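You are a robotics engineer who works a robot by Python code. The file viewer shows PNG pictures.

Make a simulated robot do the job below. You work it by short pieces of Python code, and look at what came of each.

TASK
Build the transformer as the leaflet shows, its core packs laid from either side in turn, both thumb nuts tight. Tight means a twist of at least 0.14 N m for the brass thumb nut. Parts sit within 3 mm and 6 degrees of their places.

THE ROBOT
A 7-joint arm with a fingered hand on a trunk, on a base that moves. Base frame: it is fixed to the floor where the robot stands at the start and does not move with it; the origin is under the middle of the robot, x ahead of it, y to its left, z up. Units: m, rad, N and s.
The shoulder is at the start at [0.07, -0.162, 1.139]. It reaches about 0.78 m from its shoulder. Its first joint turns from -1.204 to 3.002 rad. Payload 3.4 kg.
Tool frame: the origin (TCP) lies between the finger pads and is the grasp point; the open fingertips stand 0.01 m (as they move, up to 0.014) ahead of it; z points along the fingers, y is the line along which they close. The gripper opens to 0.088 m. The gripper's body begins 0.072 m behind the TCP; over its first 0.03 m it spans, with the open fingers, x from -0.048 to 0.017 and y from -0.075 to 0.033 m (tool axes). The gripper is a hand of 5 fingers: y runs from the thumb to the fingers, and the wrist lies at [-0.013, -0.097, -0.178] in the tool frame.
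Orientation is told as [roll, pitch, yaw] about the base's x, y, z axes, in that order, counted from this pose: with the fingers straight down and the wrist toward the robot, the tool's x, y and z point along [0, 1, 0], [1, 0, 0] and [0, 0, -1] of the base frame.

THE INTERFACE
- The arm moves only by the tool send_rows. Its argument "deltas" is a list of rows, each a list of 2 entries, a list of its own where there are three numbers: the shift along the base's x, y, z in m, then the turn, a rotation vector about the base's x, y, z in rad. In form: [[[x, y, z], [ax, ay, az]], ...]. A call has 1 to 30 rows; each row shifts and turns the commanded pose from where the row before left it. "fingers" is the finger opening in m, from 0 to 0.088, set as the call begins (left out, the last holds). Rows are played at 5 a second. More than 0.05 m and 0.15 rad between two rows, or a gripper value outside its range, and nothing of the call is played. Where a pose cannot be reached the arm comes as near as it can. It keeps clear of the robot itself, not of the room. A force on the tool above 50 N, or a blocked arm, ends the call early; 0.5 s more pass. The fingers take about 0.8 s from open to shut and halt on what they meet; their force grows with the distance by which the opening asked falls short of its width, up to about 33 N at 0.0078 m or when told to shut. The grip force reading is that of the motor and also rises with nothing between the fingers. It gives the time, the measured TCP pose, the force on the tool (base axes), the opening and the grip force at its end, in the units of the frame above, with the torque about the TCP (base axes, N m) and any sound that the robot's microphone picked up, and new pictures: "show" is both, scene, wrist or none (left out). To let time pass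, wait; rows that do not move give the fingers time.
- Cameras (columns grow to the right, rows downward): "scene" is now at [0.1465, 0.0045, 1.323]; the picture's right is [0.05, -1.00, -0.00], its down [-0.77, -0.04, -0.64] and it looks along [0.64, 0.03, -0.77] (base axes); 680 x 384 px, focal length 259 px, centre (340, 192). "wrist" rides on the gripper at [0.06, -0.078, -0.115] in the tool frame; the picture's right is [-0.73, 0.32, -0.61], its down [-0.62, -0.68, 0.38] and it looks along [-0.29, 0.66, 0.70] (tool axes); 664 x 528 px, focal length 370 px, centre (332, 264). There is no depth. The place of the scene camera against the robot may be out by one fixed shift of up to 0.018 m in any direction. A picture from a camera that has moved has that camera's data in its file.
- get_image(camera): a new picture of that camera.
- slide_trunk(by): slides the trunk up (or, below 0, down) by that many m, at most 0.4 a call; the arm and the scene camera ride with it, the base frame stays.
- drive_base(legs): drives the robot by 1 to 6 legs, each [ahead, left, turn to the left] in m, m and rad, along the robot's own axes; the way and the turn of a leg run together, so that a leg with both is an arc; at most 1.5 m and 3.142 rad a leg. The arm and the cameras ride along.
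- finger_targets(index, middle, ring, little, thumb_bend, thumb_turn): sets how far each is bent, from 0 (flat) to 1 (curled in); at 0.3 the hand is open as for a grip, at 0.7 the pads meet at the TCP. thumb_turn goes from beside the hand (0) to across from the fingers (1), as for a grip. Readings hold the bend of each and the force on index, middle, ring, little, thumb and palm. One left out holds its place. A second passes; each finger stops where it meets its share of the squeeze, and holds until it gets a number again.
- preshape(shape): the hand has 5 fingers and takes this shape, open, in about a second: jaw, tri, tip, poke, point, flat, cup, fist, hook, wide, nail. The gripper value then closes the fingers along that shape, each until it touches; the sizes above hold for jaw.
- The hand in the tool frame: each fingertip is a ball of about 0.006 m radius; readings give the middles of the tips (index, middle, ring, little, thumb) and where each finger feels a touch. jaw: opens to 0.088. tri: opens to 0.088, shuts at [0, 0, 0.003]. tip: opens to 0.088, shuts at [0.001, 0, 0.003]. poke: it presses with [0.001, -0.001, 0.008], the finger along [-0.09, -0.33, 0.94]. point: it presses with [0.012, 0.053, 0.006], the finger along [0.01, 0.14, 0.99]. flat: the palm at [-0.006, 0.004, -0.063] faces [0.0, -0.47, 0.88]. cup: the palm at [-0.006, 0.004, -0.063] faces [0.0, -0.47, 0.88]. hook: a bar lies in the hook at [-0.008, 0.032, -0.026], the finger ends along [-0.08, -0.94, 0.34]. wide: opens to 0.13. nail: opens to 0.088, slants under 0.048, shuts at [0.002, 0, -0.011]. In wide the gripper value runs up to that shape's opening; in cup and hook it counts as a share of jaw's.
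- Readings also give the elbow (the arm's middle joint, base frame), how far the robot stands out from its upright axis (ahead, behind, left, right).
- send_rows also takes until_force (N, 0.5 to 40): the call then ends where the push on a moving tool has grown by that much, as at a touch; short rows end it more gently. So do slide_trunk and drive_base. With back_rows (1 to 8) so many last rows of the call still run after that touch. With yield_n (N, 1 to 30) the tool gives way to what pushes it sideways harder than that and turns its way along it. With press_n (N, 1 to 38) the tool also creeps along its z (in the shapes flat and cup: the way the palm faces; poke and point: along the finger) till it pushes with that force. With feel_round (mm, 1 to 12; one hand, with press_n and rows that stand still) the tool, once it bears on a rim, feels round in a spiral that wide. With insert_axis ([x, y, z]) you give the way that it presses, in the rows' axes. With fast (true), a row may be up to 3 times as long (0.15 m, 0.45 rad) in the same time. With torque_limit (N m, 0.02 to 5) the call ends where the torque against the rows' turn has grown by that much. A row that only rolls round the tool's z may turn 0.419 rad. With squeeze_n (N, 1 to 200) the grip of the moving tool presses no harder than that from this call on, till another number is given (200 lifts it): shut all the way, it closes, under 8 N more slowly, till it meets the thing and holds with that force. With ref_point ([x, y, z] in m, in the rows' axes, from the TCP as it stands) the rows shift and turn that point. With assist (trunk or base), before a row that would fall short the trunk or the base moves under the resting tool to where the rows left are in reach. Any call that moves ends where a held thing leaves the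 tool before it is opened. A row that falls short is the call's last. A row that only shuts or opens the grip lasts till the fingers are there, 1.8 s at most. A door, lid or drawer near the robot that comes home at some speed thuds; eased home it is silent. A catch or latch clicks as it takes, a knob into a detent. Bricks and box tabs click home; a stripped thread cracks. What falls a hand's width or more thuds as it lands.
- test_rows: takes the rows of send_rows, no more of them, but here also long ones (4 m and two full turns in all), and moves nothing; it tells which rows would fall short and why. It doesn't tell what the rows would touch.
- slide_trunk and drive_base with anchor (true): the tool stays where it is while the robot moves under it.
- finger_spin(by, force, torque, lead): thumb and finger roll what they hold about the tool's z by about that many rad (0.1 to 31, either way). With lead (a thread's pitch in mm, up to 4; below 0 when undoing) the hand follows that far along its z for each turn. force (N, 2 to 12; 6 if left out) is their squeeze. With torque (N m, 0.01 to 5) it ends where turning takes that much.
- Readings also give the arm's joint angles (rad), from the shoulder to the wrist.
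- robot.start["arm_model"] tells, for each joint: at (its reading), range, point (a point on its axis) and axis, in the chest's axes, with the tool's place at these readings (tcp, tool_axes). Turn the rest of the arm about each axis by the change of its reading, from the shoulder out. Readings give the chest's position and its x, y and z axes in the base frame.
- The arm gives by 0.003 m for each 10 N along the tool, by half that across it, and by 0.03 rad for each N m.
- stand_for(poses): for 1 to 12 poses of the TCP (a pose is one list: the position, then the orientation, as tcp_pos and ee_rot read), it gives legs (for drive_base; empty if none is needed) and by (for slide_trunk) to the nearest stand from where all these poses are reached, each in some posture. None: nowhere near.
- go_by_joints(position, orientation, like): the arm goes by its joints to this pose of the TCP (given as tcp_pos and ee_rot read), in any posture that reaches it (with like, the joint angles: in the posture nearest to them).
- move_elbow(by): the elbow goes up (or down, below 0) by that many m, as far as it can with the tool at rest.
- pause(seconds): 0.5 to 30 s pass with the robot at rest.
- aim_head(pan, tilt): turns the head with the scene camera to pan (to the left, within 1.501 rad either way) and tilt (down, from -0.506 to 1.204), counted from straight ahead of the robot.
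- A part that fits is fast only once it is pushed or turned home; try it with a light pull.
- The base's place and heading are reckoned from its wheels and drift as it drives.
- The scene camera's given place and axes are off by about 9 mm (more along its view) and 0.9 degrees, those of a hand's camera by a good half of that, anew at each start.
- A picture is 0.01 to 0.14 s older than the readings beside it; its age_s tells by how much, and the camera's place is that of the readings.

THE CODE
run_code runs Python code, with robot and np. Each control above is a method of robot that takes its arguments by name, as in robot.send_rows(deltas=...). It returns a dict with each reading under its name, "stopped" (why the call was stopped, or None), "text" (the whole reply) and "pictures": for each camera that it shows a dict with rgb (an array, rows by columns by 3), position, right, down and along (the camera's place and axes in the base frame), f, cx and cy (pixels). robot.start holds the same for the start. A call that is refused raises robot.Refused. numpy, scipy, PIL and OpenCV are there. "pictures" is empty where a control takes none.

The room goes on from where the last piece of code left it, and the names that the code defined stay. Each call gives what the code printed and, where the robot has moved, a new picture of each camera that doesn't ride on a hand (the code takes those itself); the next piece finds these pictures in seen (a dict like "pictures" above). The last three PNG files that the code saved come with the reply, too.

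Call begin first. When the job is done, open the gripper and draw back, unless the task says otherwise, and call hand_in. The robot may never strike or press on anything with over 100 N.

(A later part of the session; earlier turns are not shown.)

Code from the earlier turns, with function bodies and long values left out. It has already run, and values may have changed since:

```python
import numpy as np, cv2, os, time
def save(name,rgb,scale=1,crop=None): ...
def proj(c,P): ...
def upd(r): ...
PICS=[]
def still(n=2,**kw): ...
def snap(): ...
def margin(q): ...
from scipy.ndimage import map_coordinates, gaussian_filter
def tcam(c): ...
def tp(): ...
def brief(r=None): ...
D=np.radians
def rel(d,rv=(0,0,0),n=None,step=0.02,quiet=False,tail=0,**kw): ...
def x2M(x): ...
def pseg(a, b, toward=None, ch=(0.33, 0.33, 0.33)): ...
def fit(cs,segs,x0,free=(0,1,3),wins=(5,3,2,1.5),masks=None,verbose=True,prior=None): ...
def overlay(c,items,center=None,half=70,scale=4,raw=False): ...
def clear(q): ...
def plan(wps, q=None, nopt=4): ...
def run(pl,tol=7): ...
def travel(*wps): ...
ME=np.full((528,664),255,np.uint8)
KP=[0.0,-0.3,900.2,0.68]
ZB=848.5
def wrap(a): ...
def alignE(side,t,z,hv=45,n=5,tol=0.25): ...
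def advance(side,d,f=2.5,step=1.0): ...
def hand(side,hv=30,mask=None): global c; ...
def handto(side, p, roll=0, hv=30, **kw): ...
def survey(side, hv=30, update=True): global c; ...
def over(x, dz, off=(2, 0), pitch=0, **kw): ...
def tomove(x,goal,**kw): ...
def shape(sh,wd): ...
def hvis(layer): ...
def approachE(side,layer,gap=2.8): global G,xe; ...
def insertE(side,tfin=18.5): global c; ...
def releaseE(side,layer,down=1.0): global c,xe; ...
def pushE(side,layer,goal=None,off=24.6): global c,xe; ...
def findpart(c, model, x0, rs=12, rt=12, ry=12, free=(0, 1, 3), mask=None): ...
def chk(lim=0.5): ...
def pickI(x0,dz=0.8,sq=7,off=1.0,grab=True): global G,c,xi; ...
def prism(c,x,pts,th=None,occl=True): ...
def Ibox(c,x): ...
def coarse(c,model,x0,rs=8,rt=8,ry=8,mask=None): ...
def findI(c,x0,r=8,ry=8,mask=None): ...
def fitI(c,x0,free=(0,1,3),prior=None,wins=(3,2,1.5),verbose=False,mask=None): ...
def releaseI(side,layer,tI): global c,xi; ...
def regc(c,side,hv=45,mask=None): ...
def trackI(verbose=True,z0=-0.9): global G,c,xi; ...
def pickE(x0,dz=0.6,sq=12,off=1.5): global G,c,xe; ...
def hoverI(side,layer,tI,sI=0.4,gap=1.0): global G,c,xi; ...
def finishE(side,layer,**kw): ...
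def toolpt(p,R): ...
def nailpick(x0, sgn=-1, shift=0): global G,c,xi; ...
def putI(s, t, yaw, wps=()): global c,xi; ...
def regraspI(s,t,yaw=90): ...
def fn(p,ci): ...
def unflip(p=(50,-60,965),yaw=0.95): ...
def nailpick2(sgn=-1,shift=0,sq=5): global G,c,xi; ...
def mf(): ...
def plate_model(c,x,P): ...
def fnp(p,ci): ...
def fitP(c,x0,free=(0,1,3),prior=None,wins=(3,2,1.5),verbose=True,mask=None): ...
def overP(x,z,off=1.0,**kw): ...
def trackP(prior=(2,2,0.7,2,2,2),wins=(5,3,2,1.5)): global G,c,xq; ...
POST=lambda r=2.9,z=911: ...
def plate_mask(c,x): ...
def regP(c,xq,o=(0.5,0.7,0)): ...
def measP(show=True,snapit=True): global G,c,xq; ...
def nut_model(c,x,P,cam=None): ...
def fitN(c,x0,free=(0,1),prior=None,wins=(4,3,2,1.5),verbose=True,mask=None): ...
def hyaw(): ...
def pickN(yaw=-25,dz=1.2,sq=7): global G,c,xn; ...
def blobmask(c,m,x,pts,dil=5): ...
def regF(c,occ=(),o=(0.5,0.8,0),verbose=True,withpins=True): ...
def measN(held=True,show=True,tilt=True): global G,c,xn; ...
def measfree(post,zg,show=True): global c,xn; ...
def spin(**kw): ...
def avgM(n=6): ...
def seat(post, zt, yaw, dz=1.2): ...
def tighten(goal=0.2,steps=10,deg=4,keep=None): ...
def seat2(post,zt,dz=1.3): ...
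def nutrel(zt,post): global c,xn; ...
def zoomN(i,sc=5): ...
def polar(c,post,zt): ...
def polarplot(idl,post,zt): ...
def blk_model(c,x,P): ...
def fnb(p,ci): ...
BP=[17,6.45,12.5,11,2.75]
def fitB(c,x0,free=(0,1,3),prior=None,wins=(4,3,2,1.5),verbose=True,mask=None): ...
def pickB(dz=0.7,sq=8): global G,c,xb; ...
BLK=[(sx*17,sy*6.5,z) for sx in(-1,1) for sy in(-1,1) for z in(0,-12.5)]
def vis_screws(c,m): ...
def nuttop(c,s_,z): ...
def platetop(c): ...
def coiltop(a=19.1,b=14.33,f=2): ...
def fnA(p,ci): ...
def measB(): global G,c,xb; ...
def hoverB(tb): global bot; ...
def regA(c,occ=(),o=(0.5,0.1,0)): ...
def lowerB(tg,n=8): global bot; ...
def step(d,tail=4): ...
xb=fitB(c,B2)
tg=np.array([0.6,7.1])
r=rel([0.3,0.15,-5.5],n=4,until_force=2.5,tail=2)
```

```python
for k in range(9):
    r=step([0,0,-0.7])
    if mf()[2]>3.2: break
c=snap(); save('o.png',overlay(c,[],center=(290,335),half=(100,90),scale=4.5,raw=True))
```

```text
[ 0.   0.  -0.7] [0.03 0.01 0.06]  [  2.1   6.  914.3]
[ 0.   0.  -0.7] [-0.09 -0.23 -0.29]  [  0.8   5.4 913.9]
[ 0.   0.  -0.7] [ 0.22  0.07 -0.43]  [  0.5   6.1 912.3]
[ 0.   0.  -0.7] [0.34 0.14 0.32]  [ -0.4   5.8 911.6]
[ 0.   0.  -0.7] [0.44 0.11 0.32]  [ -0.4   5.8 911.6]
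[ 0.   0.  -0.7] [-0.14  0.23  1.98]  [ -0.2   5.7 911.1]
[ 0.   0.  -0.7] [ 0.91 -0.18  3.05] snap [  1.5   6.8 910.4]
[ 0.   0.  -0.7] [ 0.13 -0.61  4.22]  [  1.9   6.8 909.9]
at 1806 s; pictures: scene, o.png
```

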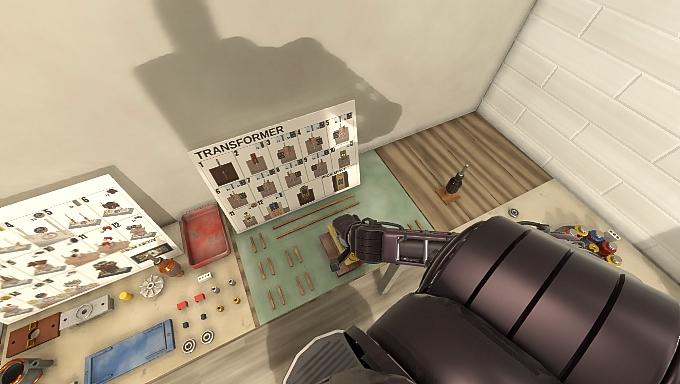

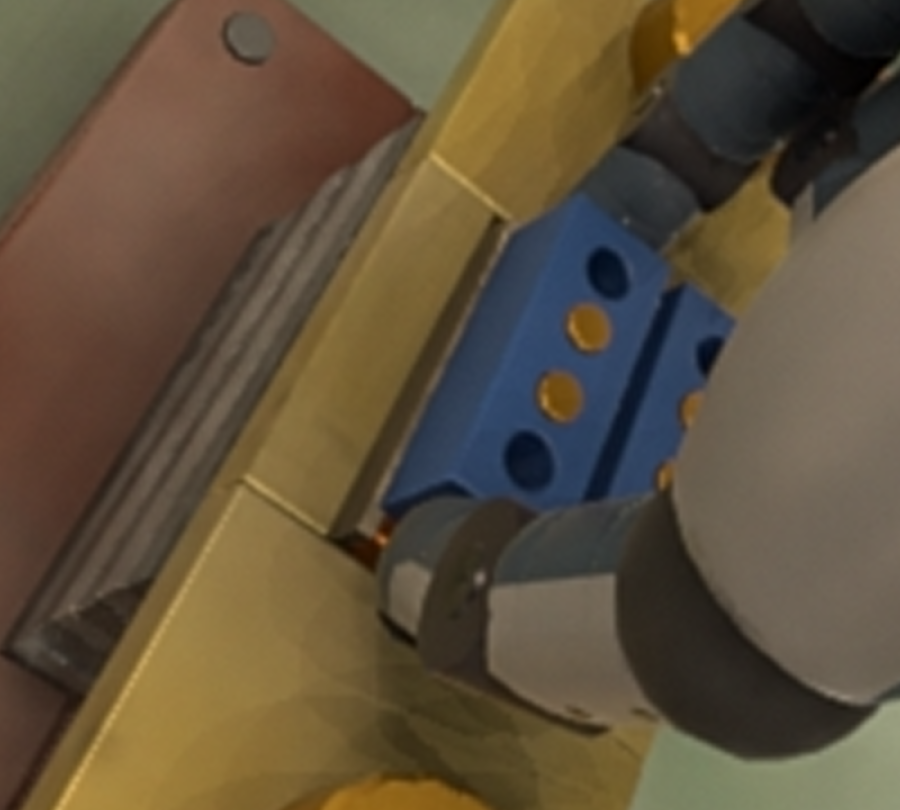

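```python
for k in range(9):
    step([0,0,0.7])
    if mf()[2]<-1.1: break
for k in range(6):
    step([0,0,-0.7])
    if mf()[2]>1.5: break
still(5,fingers=0.041); brief()
rel([0,0,25],n=6,until_force=3,tail=2)
travel(([20,-35,945],0)); still()
c=snap(); regA(c,[([0.6,7.1,912.6,0],BLK),([0.6,-7.8,912.6,0],BLK)]); print()
mB=blobmask(c,ME,[0,0,0,0],[(0,0,0)]*3)
xb1=fitB(c,[0.6,-7.8,912.7,0.2],range(6),(1,1,1.5,2,2,2)); xb2=fitB(c,[0.6,7.1,912.7,0.2],range(6),(1,1,1.5,2,2,2))
save('o.png',overlay(c,[(blk_model(c,xb1,BP),xb1),(blk_model(c,xb2,BP),xb2)],center=proj(tcam(c),np.array([0,0,0.9])),half=(130,150),scale=3.5))
```

```text
[0.  0.  0.7] [0.97 0.38 3.45]  [  1.6   6.6 910.1]
[0.  0.  0.7] [ 0.85 -0.23  3.32]  [  1.6   6.6 910.3]
[0.  0.  0.7] [ 1.19 -0.49  1.83]  [  1.4   6.7 910.6]
[0.  0.  0.7] [1.48 0.37 0.95]  [  1.4   6.5 910.9]
[0.  0.  0.7] [ 0.33 -0.03 -0.84]  [  1.4   5.9 911.6]
[0.  0.  0.7] [ 0.13  0.36 -1.21]  [  1.4   5.9 911.7]
[ 0.   0.  -0.7] [ 0.06  0.03 -1.1 ]  [  1.4   5.9 911.7]
[ 0.   0.  -0.7] [ 0.61 -0.44 -0.05]  [  1.1   6.1 911.5]
[ 0.   0.  -0.7] [1.23 0.12 1.13]  [  1.2   5.9 911.2]
[ 0.   0.  -0.7] [-0.3   0.28  2.39]  [  1.6   6.4 910.6]
p [  0.8   6.5 910.2] e [0.1 0.1 0.1] F [ 0.2 -0.5  0.7] M [-0.02  0.02  0.01] w 0.041 g 0.1 ff [0.0, 0.0, 0.0, 0.0, 0.0, 0.0] 
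p [  0.    6.1 934.8] e [0.1 0.1 0.1] F [-0.7 -1.   0.3] M [-0.01 -0.01  0.01] w 0.041 g 0.0 ff [0.0, 0.1, 0.0, 0.1, 0.0, 0.0] 
p [ 20.3 -35.6 945.6] e [0.1 0.1 0.1] F [0.5 0.3 1.1] M [-0.01 -0.03  0.01] w 0.041 g 0.1 ff [0.1, 0.0, 0.0, 0.1, 0.0, 0.0] 
[-0.15   1.19  -0.731  2.086 -0.024 -0.922  1.503]
reg [ 0.46  0.29  0.37 -0.03] 0.23 0.46 
fit [  0.94  -7.96 912.36   0.97   2.1    0.03] med 0.09 inl 1.33
fit [  1.12   7.11 911.8    0.8    0.68  -0.27] med 0.1 inl 1.34
at 1823 s; pictures: scene, o.png
```

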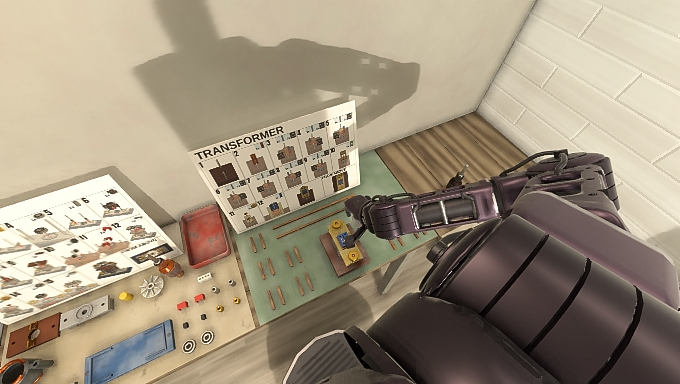

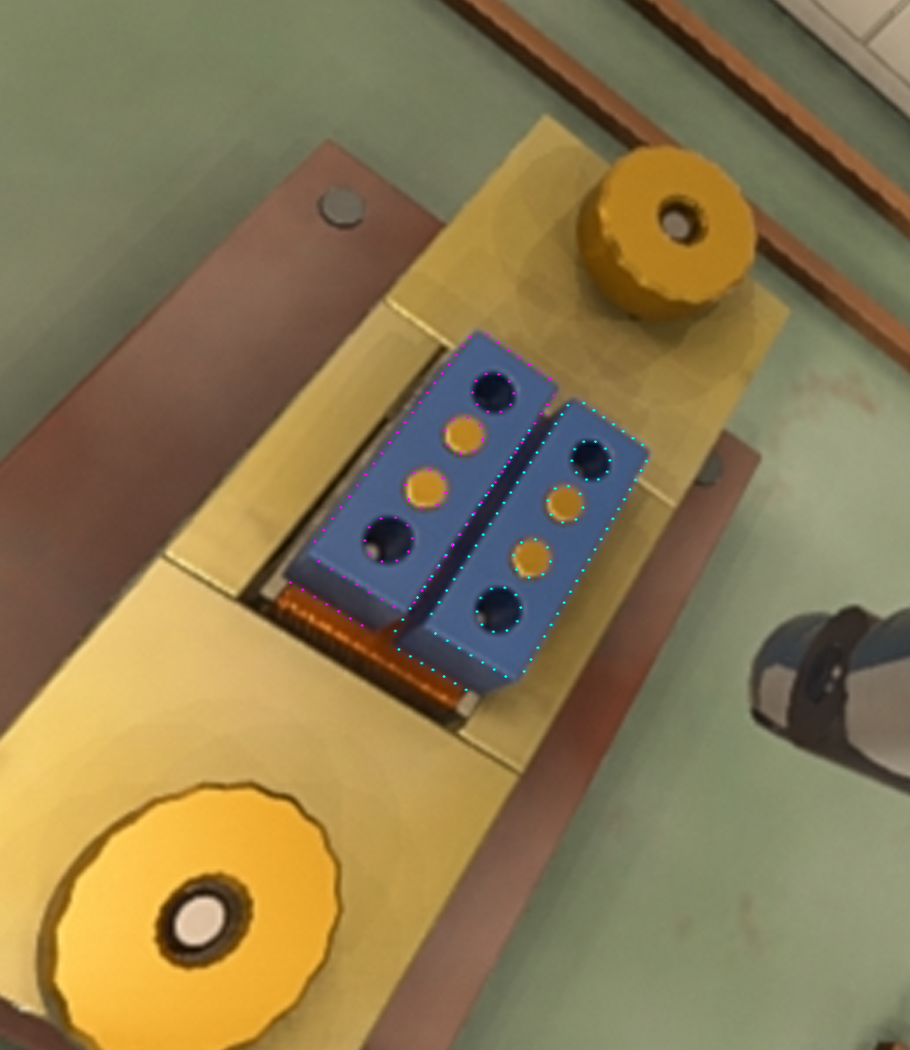

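```python
wps=(([40,-110,945],0),([45,-135,865],D(15)))
pl=plan(wps)
for a,q,ok,e in pl:
    if e or not ok: print(a.round(1),q.round(2),ok,np.round(clear(q)))
run(pl); still(); cR=snap()
def stackmodel(side):
    t_=25*(1 if side=='L' else -1); out=[]
    for k in range(8): out+=pseg((-30,t_,ZB+6*k),(30,t_,ZB+6*k))
    return out+pseg((-30,t_,ZB),(-30,t_,ZB+42))+pseg((30,t_,ZB),(30,t_,ZB+42))
save('a.png',cR['rgb'],1.6)
```

```text
[  40. -110.  945.    0.    0.] [ 0.02  1.4  -0.99  1.92 -0.07 -0.64  1.74] True [108. 931.]
[  45.  -135.   865.     0.3    0. ] [-0.    1.2  -0.96  1.47 -0.35 -0.2   1.69] True [ 85. 851.]
p [  46.4 -135.8  864.9] e [ 0.2  0.2 14.7] F [-0.2  0.3 -0.7] M [-0.01  0.01  0.03] w 0.041 g 0.1 ff [0.1, 0.0, 0.0, 0.1, 0.1, 0.1] 
[-0.014  1.201 -0.944  1.484 -0.304 -0.206  1.644]
at 1827 s; pictures: scene, a.png
```

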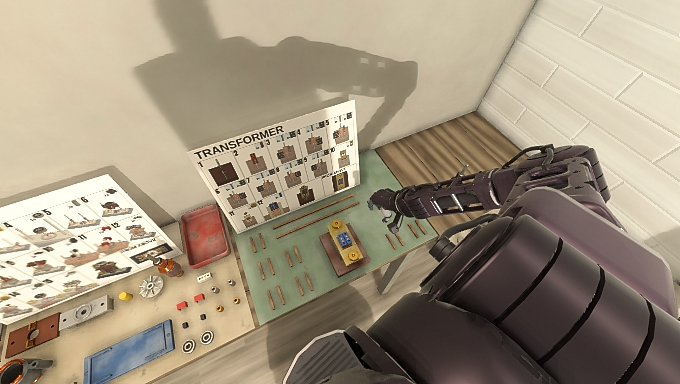

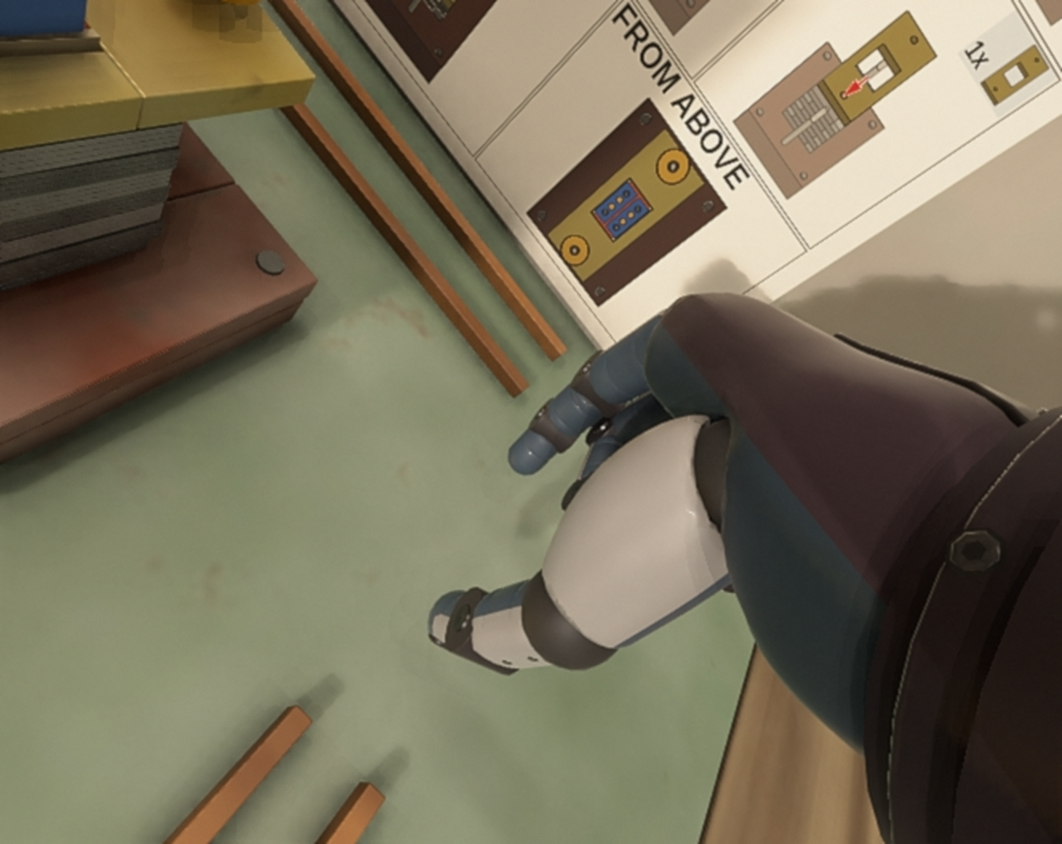

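```python
wps=(([55,-130,880],D(35)),([60,-125,870],D(62)))
pl=plan(wps)
for a,q,ok,e in pl:
    print(a.round(1),q.round(2),ok,np.round(clear(q)))
run(pl); still(); cR=snap()
def faceview(c,side,sc=9):
    T=tcam(c); sg=1 if side=='L' else -1
    ss=np.arange(-70,70,1/sc)*(-sg); zz=np.arange(920,835,-1/sc)
    P=np.stack(np.broadcast_arrays(ss[None,:],np.array(sg*25.),zz[:,None]),-1); uv=proj(T,P/1000)
    im=np.stack([map_coordinates(c['rgb'][...,k].astype(float),[uv[...,1],uv[...,0]],order=3) for k in range(3)],-1)
    im=np.clip((np.clip(im,0,255)/255)**0.7*310,0,255).astype(np.uint8)
    for s_ in(-30,30):
        x_=int((s_+70)*sc)
        for y_ in range(int((920-890.5)*sc),int((920-848.5)*sc),8): cv2.circle(im,(x_,y_),1,(0,255,255),-1)
    for k in range(8):
        y_=int((920-ZB-6*k)*sc)
        for x0_ in(int(33*sc),int(103*sc)): cv2.line(im,(x0_,y_),(x0_+4*sc,y_),(255,0,255),1)
    return im
x=fit([cR],vis_screws(cR,ME),[0.5,0.5,0,0],free=(0,1),wins=(5,3,2,1.5)); T=tcam(cR); T['position']=T['position']-np.r_[x[:2],0]/1000
save('a.png',cR['rgb'],1.5); save('o.png',faceview(cR,'R'))
```

```text
[  49.2 -133.6  870.     0.4    0. ] [ 0.03  1.22 -0.98  1.46 -0.32 -0.11  1.59] True [ 84. 856.]
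[  52.1 -131.8  875.     0.5    0. ] [ 0.09  1.24 -1.03  1.44 -0.35 -0.01  1.55] True [ 86. 861.]
[  55.  -130.   880.     0.6    0. ] [ 0.15  1.25 -1.08  1.41 -0.39  0.09  1.51] True [ 88. 866.]
[  56.2 -128.8  877.5    0.7    0. ] [ 0.19  1.23 -1.1   1.34 -0.44  0.21  1.46] True [ 85. 863.]
[  57.5 -127.5  875.     0.8    0. ] [ 0.22  1.2  -1.11  1.28 -0.49  0.33  1.41] True [ 82. 861.]
[  58.8 -126.2  872.5    1.     0. ] [ 0.29  1.18 -1.17  1.21 -0.49  0.44  1.33] True [ 80. 858.]
[  60.  -125.   870.     1.1    0. ] [ 0.39  1.16 -1.28  1.13 -0.45  0.53  1.22] True [ 79. 856.]
p [  61.6 -125.2  870.9] e [ 0.  -0.3 62.2] F [ 0.4 -0.3  0.2] M [0.   0.01 0.  ] w 0.041 g 0.0 ff [0.0, 0.0, 0.1, 0.0, 0.1, 0.0] 
[ 0.361  1.14  -1.227  1.107 -0.482  0.559  1.225]
fit [0.9  0.28 0.   0.   0.   0.  ] med 0.47 inl 0.67
at 1830 s; pictures: scene, a.png, o.png
```

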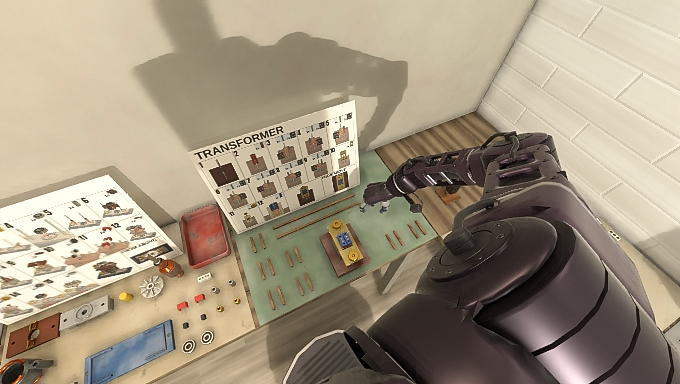

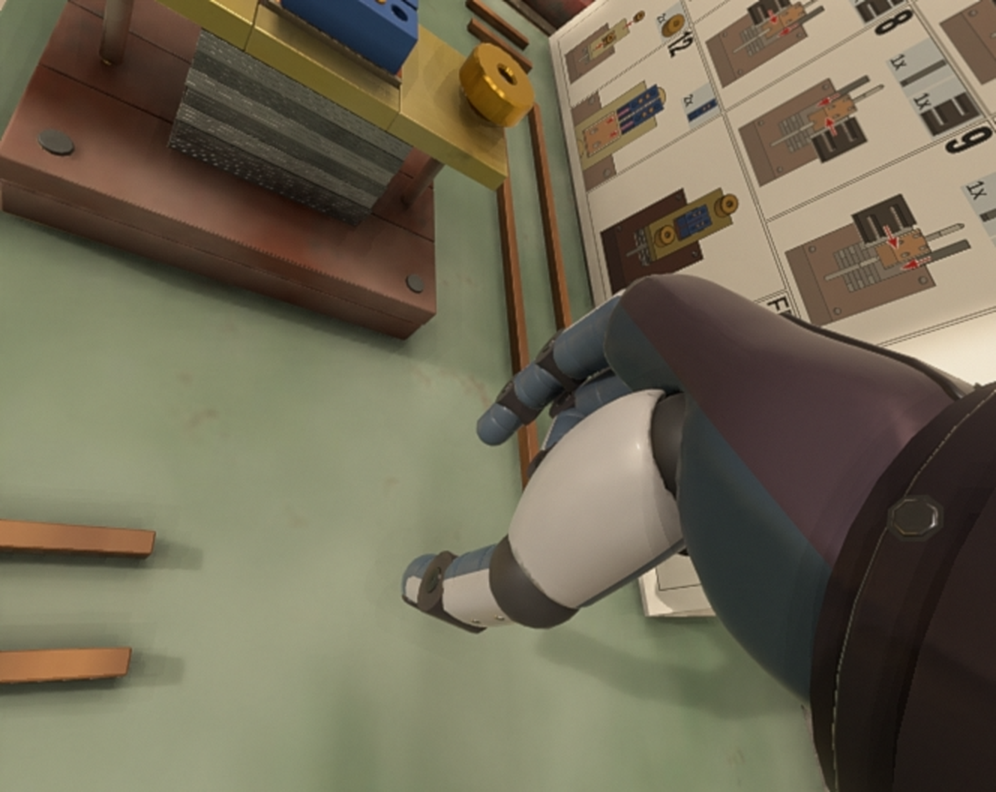

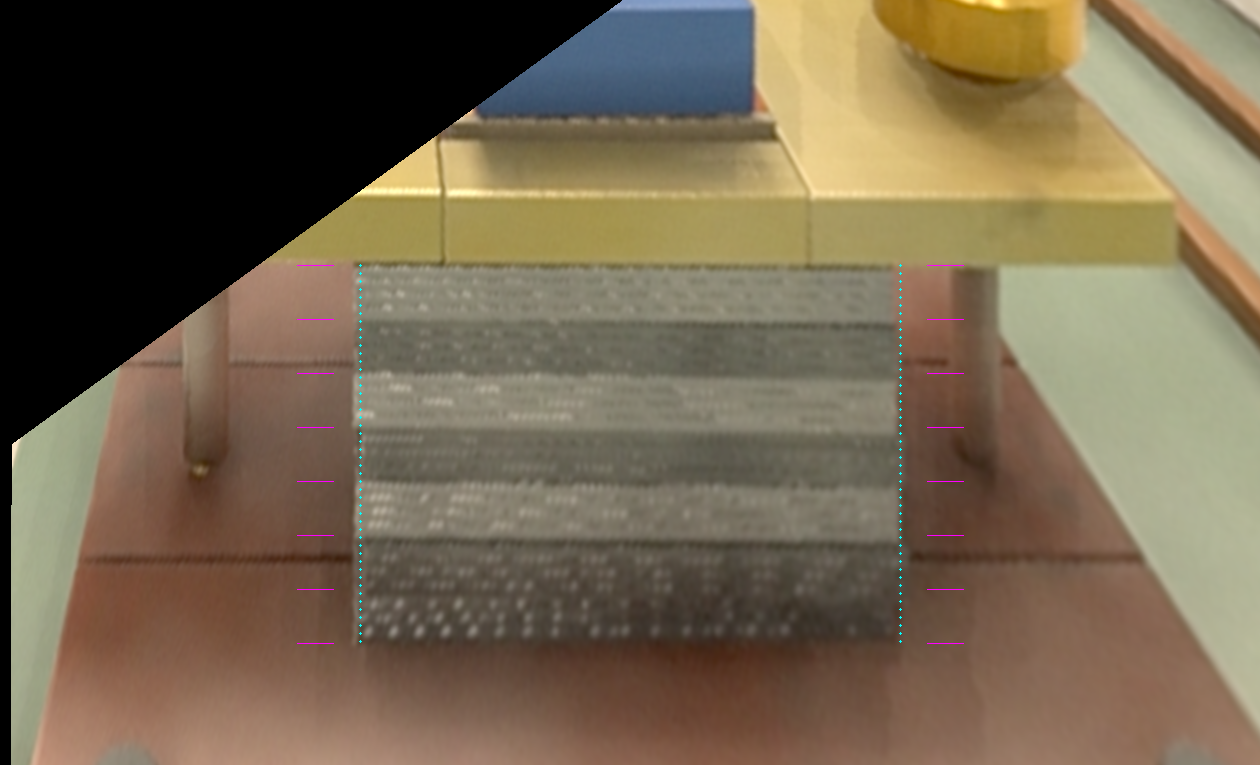

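```python
wps=(([50,-130,900],D(35)),([40,-120,945],0),([10,-40,970],0),([10,70,970],0.3),([10,80,970],1.6),([-10,100,960],2.8),([-30,125,930],D(200)),([-30,125,905],D(205)))
pl=plan(wps)
for a,q,ok,e in pl:
    if e or not ok: print(a.round(1),q.round(2),ok,np.round(clear(q)))
assert all(o[2] for o in pl) and min(margin(o[1]) for o in pl)>0.05
run(pl); still(); cL=snap()
x=fit([cL],vis_screws(cL,ME),[0.3,1.0,0,0],free=(0,1),wins=(5,3,2,1.5)); T=tcam(cL); T['position']=T['position']-np.r_[x[:2],0]/1000
save('a.png',cL['rgb'],1.5); save('o.png',faceview(cL,'L'))
```

```text
[  50.  -130.   900.     0.6    0. ] [ 0.16  1.31 -1.12  1.49 -0.25  0.06  1.41] True [ 98. 886.]
[  40. -120.  945.    0.    0.] [ 0.    1.41 -0.97  1.91 -0.08 -0.61  1.75] True [108. 931.]
[ 10. -40. 970.   0.   0.] [-0.02  1.33 -0.92  2.19 -0.05 -0.96  1.65] True [143. 956.]
[ 10.   70.  970.    0.3   0. ] [ 0.35  1.1  -1.23  2.22  0.01 -1.06  1.37] True [146. 956.]
[ 10.   80.  970.    1.6   0. ] [ 0.78  1.15 -1.51  1.89  1.58 -0.55 -0.89] True [164. 956.]
[-10.  100.  960.    2.8   0. ] [ 1.24  0.77 -2.03  1.62  2.   -1.04 -1.98] True [125. 946.]
[-30.  125.  930.    3.5   0. ] [ 1.28  0.45 -2.22  1.53  1.89 -1.17 -2.31] True [145. 916.]
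[-30.  125.  905.    3.6   0. ] [ 1.22  0.39 -2.23  1.44  1.86 -1.17 -2.39] True [140. 891.]
p [-29.1 126.  905. ] e [  -0.2   -0.3 -154.8] F [-0.8  0.5 -0.4] M [-0.   -0.01  0.  ] w 0.041 g 0.1 ff [0.1, 0.1, 0.0, 0.0, 0.0, 0.0] 
[ 1.222  0.393 -2.243  1.442  1.873 -1.168 -2.405]
fit [1.08 0.41 0.   0.   0.   0.  ] med 0.17 inl 0.92
at 1844 s; pictures: scene, a.png, o.png
```

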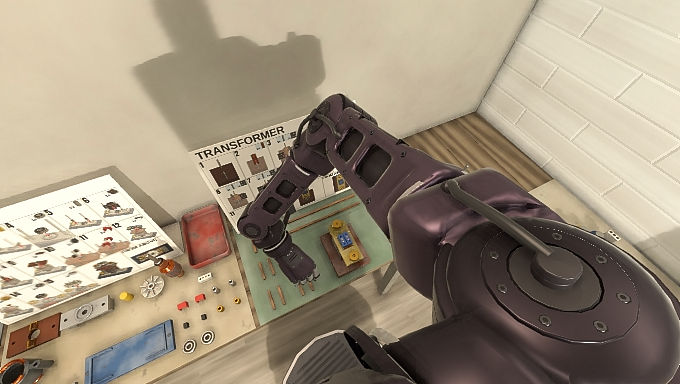

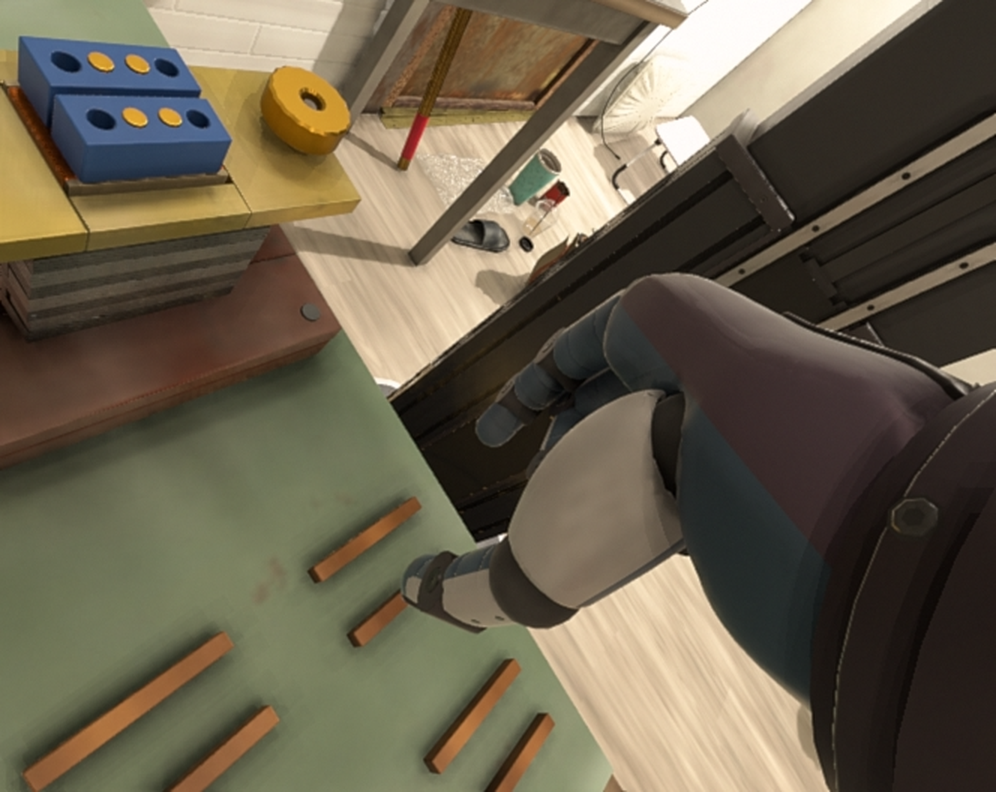

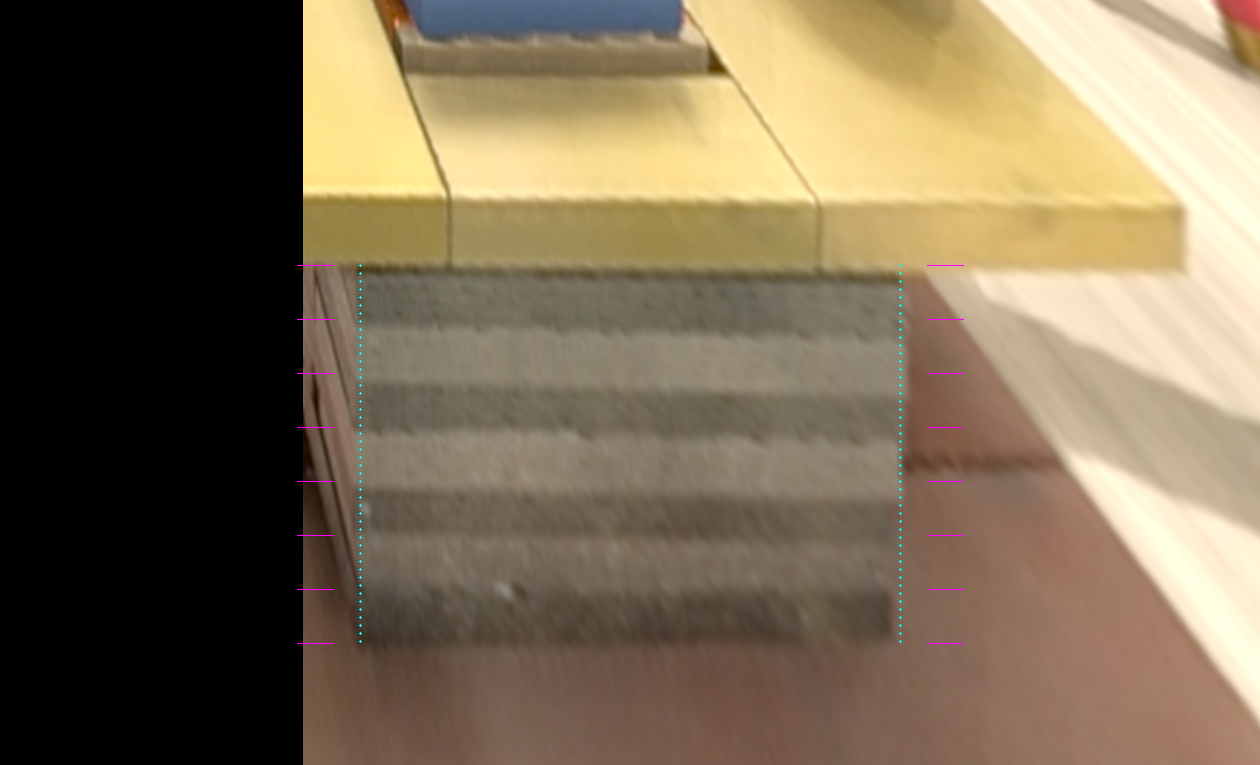

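```python
travel(([-30,125,960],D(200)),([-20,110,1000],2.8),([-10,90,1020],1.6),([-10,70,1030],0.5))
upd(robot.preshape(shape='jaw')); still(4,fingers=0.088)
travel(([-10,-60,1020],0.2),([-10,-170,1020],0.1))
still(); cF=snap()
iT=c['i']; rows=[]
for idl,post,zt in (([471,489,iT],[-50,-0.5],911.7),([476,489,iT],[50,-0.5],912.3)):
    for i in idl:
        p_=polar(PICS[i],post,zt); p_=np.clip((np.clip(p_,0,255)/255)**0.7*280,0,255).astype(np.uint8)
        p_=cv2.resize(p_,(1440,100),interpolation=cv2.INTER_CUBIC); cv2.putText(p_,'%d s=%d'%(i,post[0]),(5,15),0,0.5,(255,0,0),1); rows.append(p_)
im=np.vstack(rows)
for x_ in range(83,1440,90): cv2.line(im,(x_,0),(x_,300),(0,255,255),1)
for x_ in range(8,1440,90): cv2.line(im,(x_,300),(x_,600),(0,255,255),1)
save('o.png',im); save('a.png',cF['rgb'],1.5); save('s0.png',robot.start['pictures']['scene']['rgb'])
```

```text
p [ -11.1   69.8 1029.2] e [ 0.1 -0.2 28.4] F [ 0.1  0.1 -0.2] M [-0.02  0.01 -0.01] w 0.0411 g 0.1 ff [0.0, 0.0, 0.0, 0.0, 0.0, 0.0] 
[ 0.611  1.283 -1.443  2.436  0.122 -1.005  1.281]
p [ -11.  -170.2 1020.5] e [ 0.2 -0.1  5.5] F [-0.  -1.   0.4] M [-0.03  0.    0.  ] w 0.0803 g 0.0 ff [0.0, 0.0, 0.1, 0.0, 0.0, 0.0] 
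[ 0.468  1.791 -1.571  2.096 -0.431 -0.428  2.101]
at 1860 s; pictures: scene, o.png, a.png, s0.png
```

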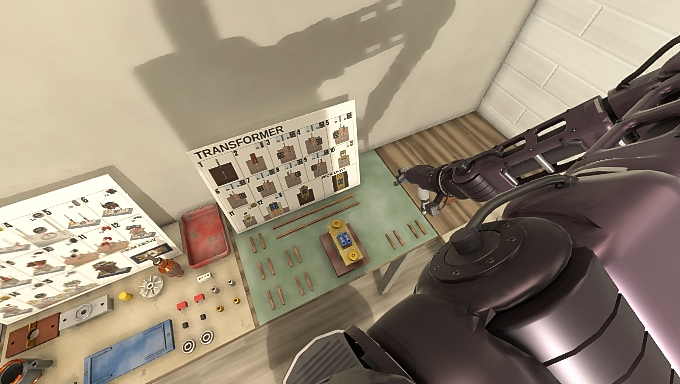

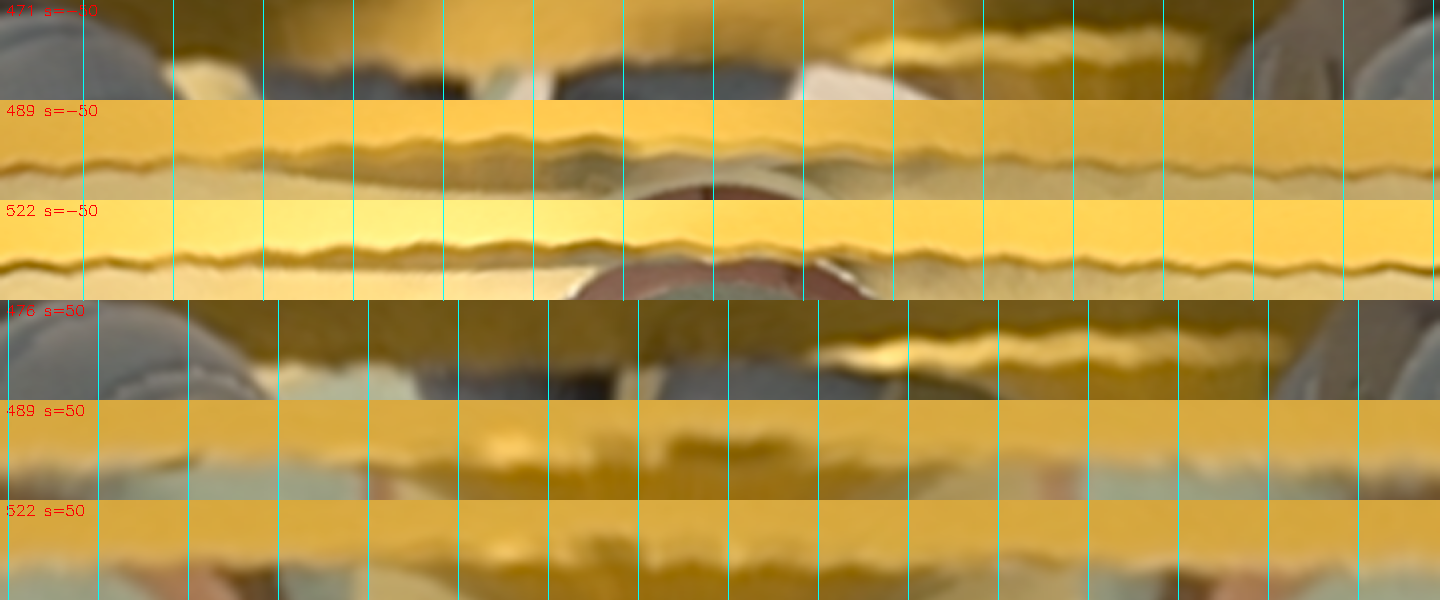

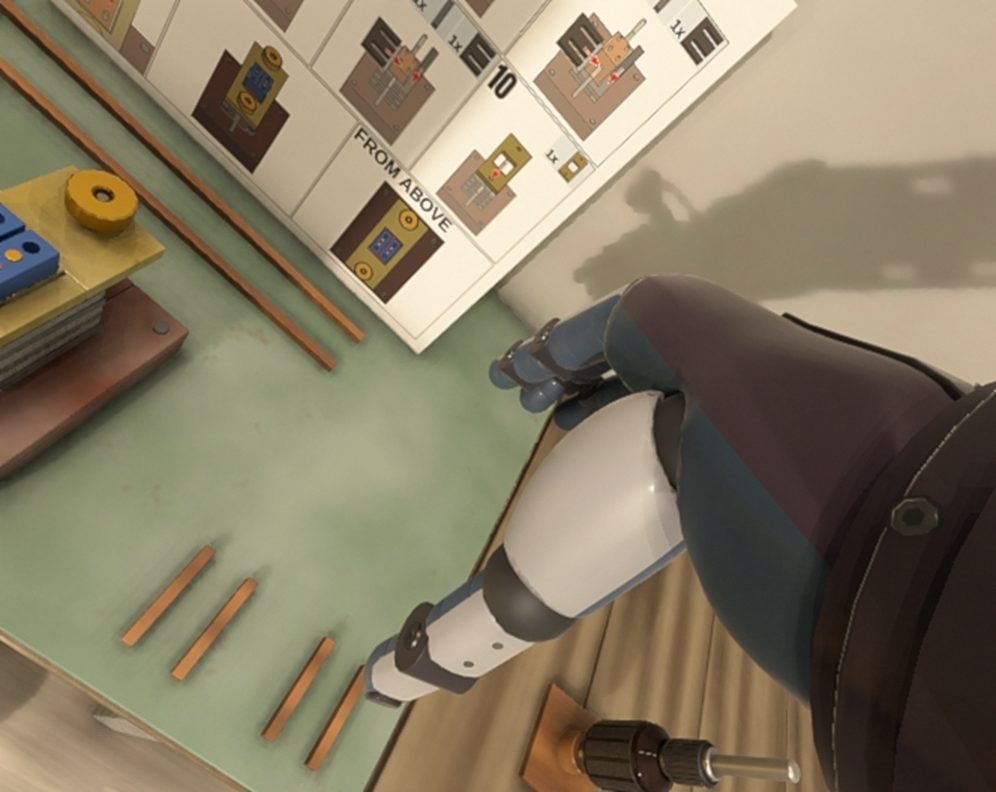

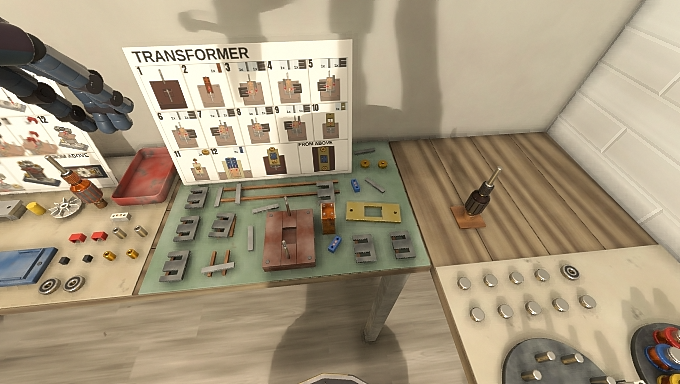

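Request:
hand_in()

```text
Handed in.
```

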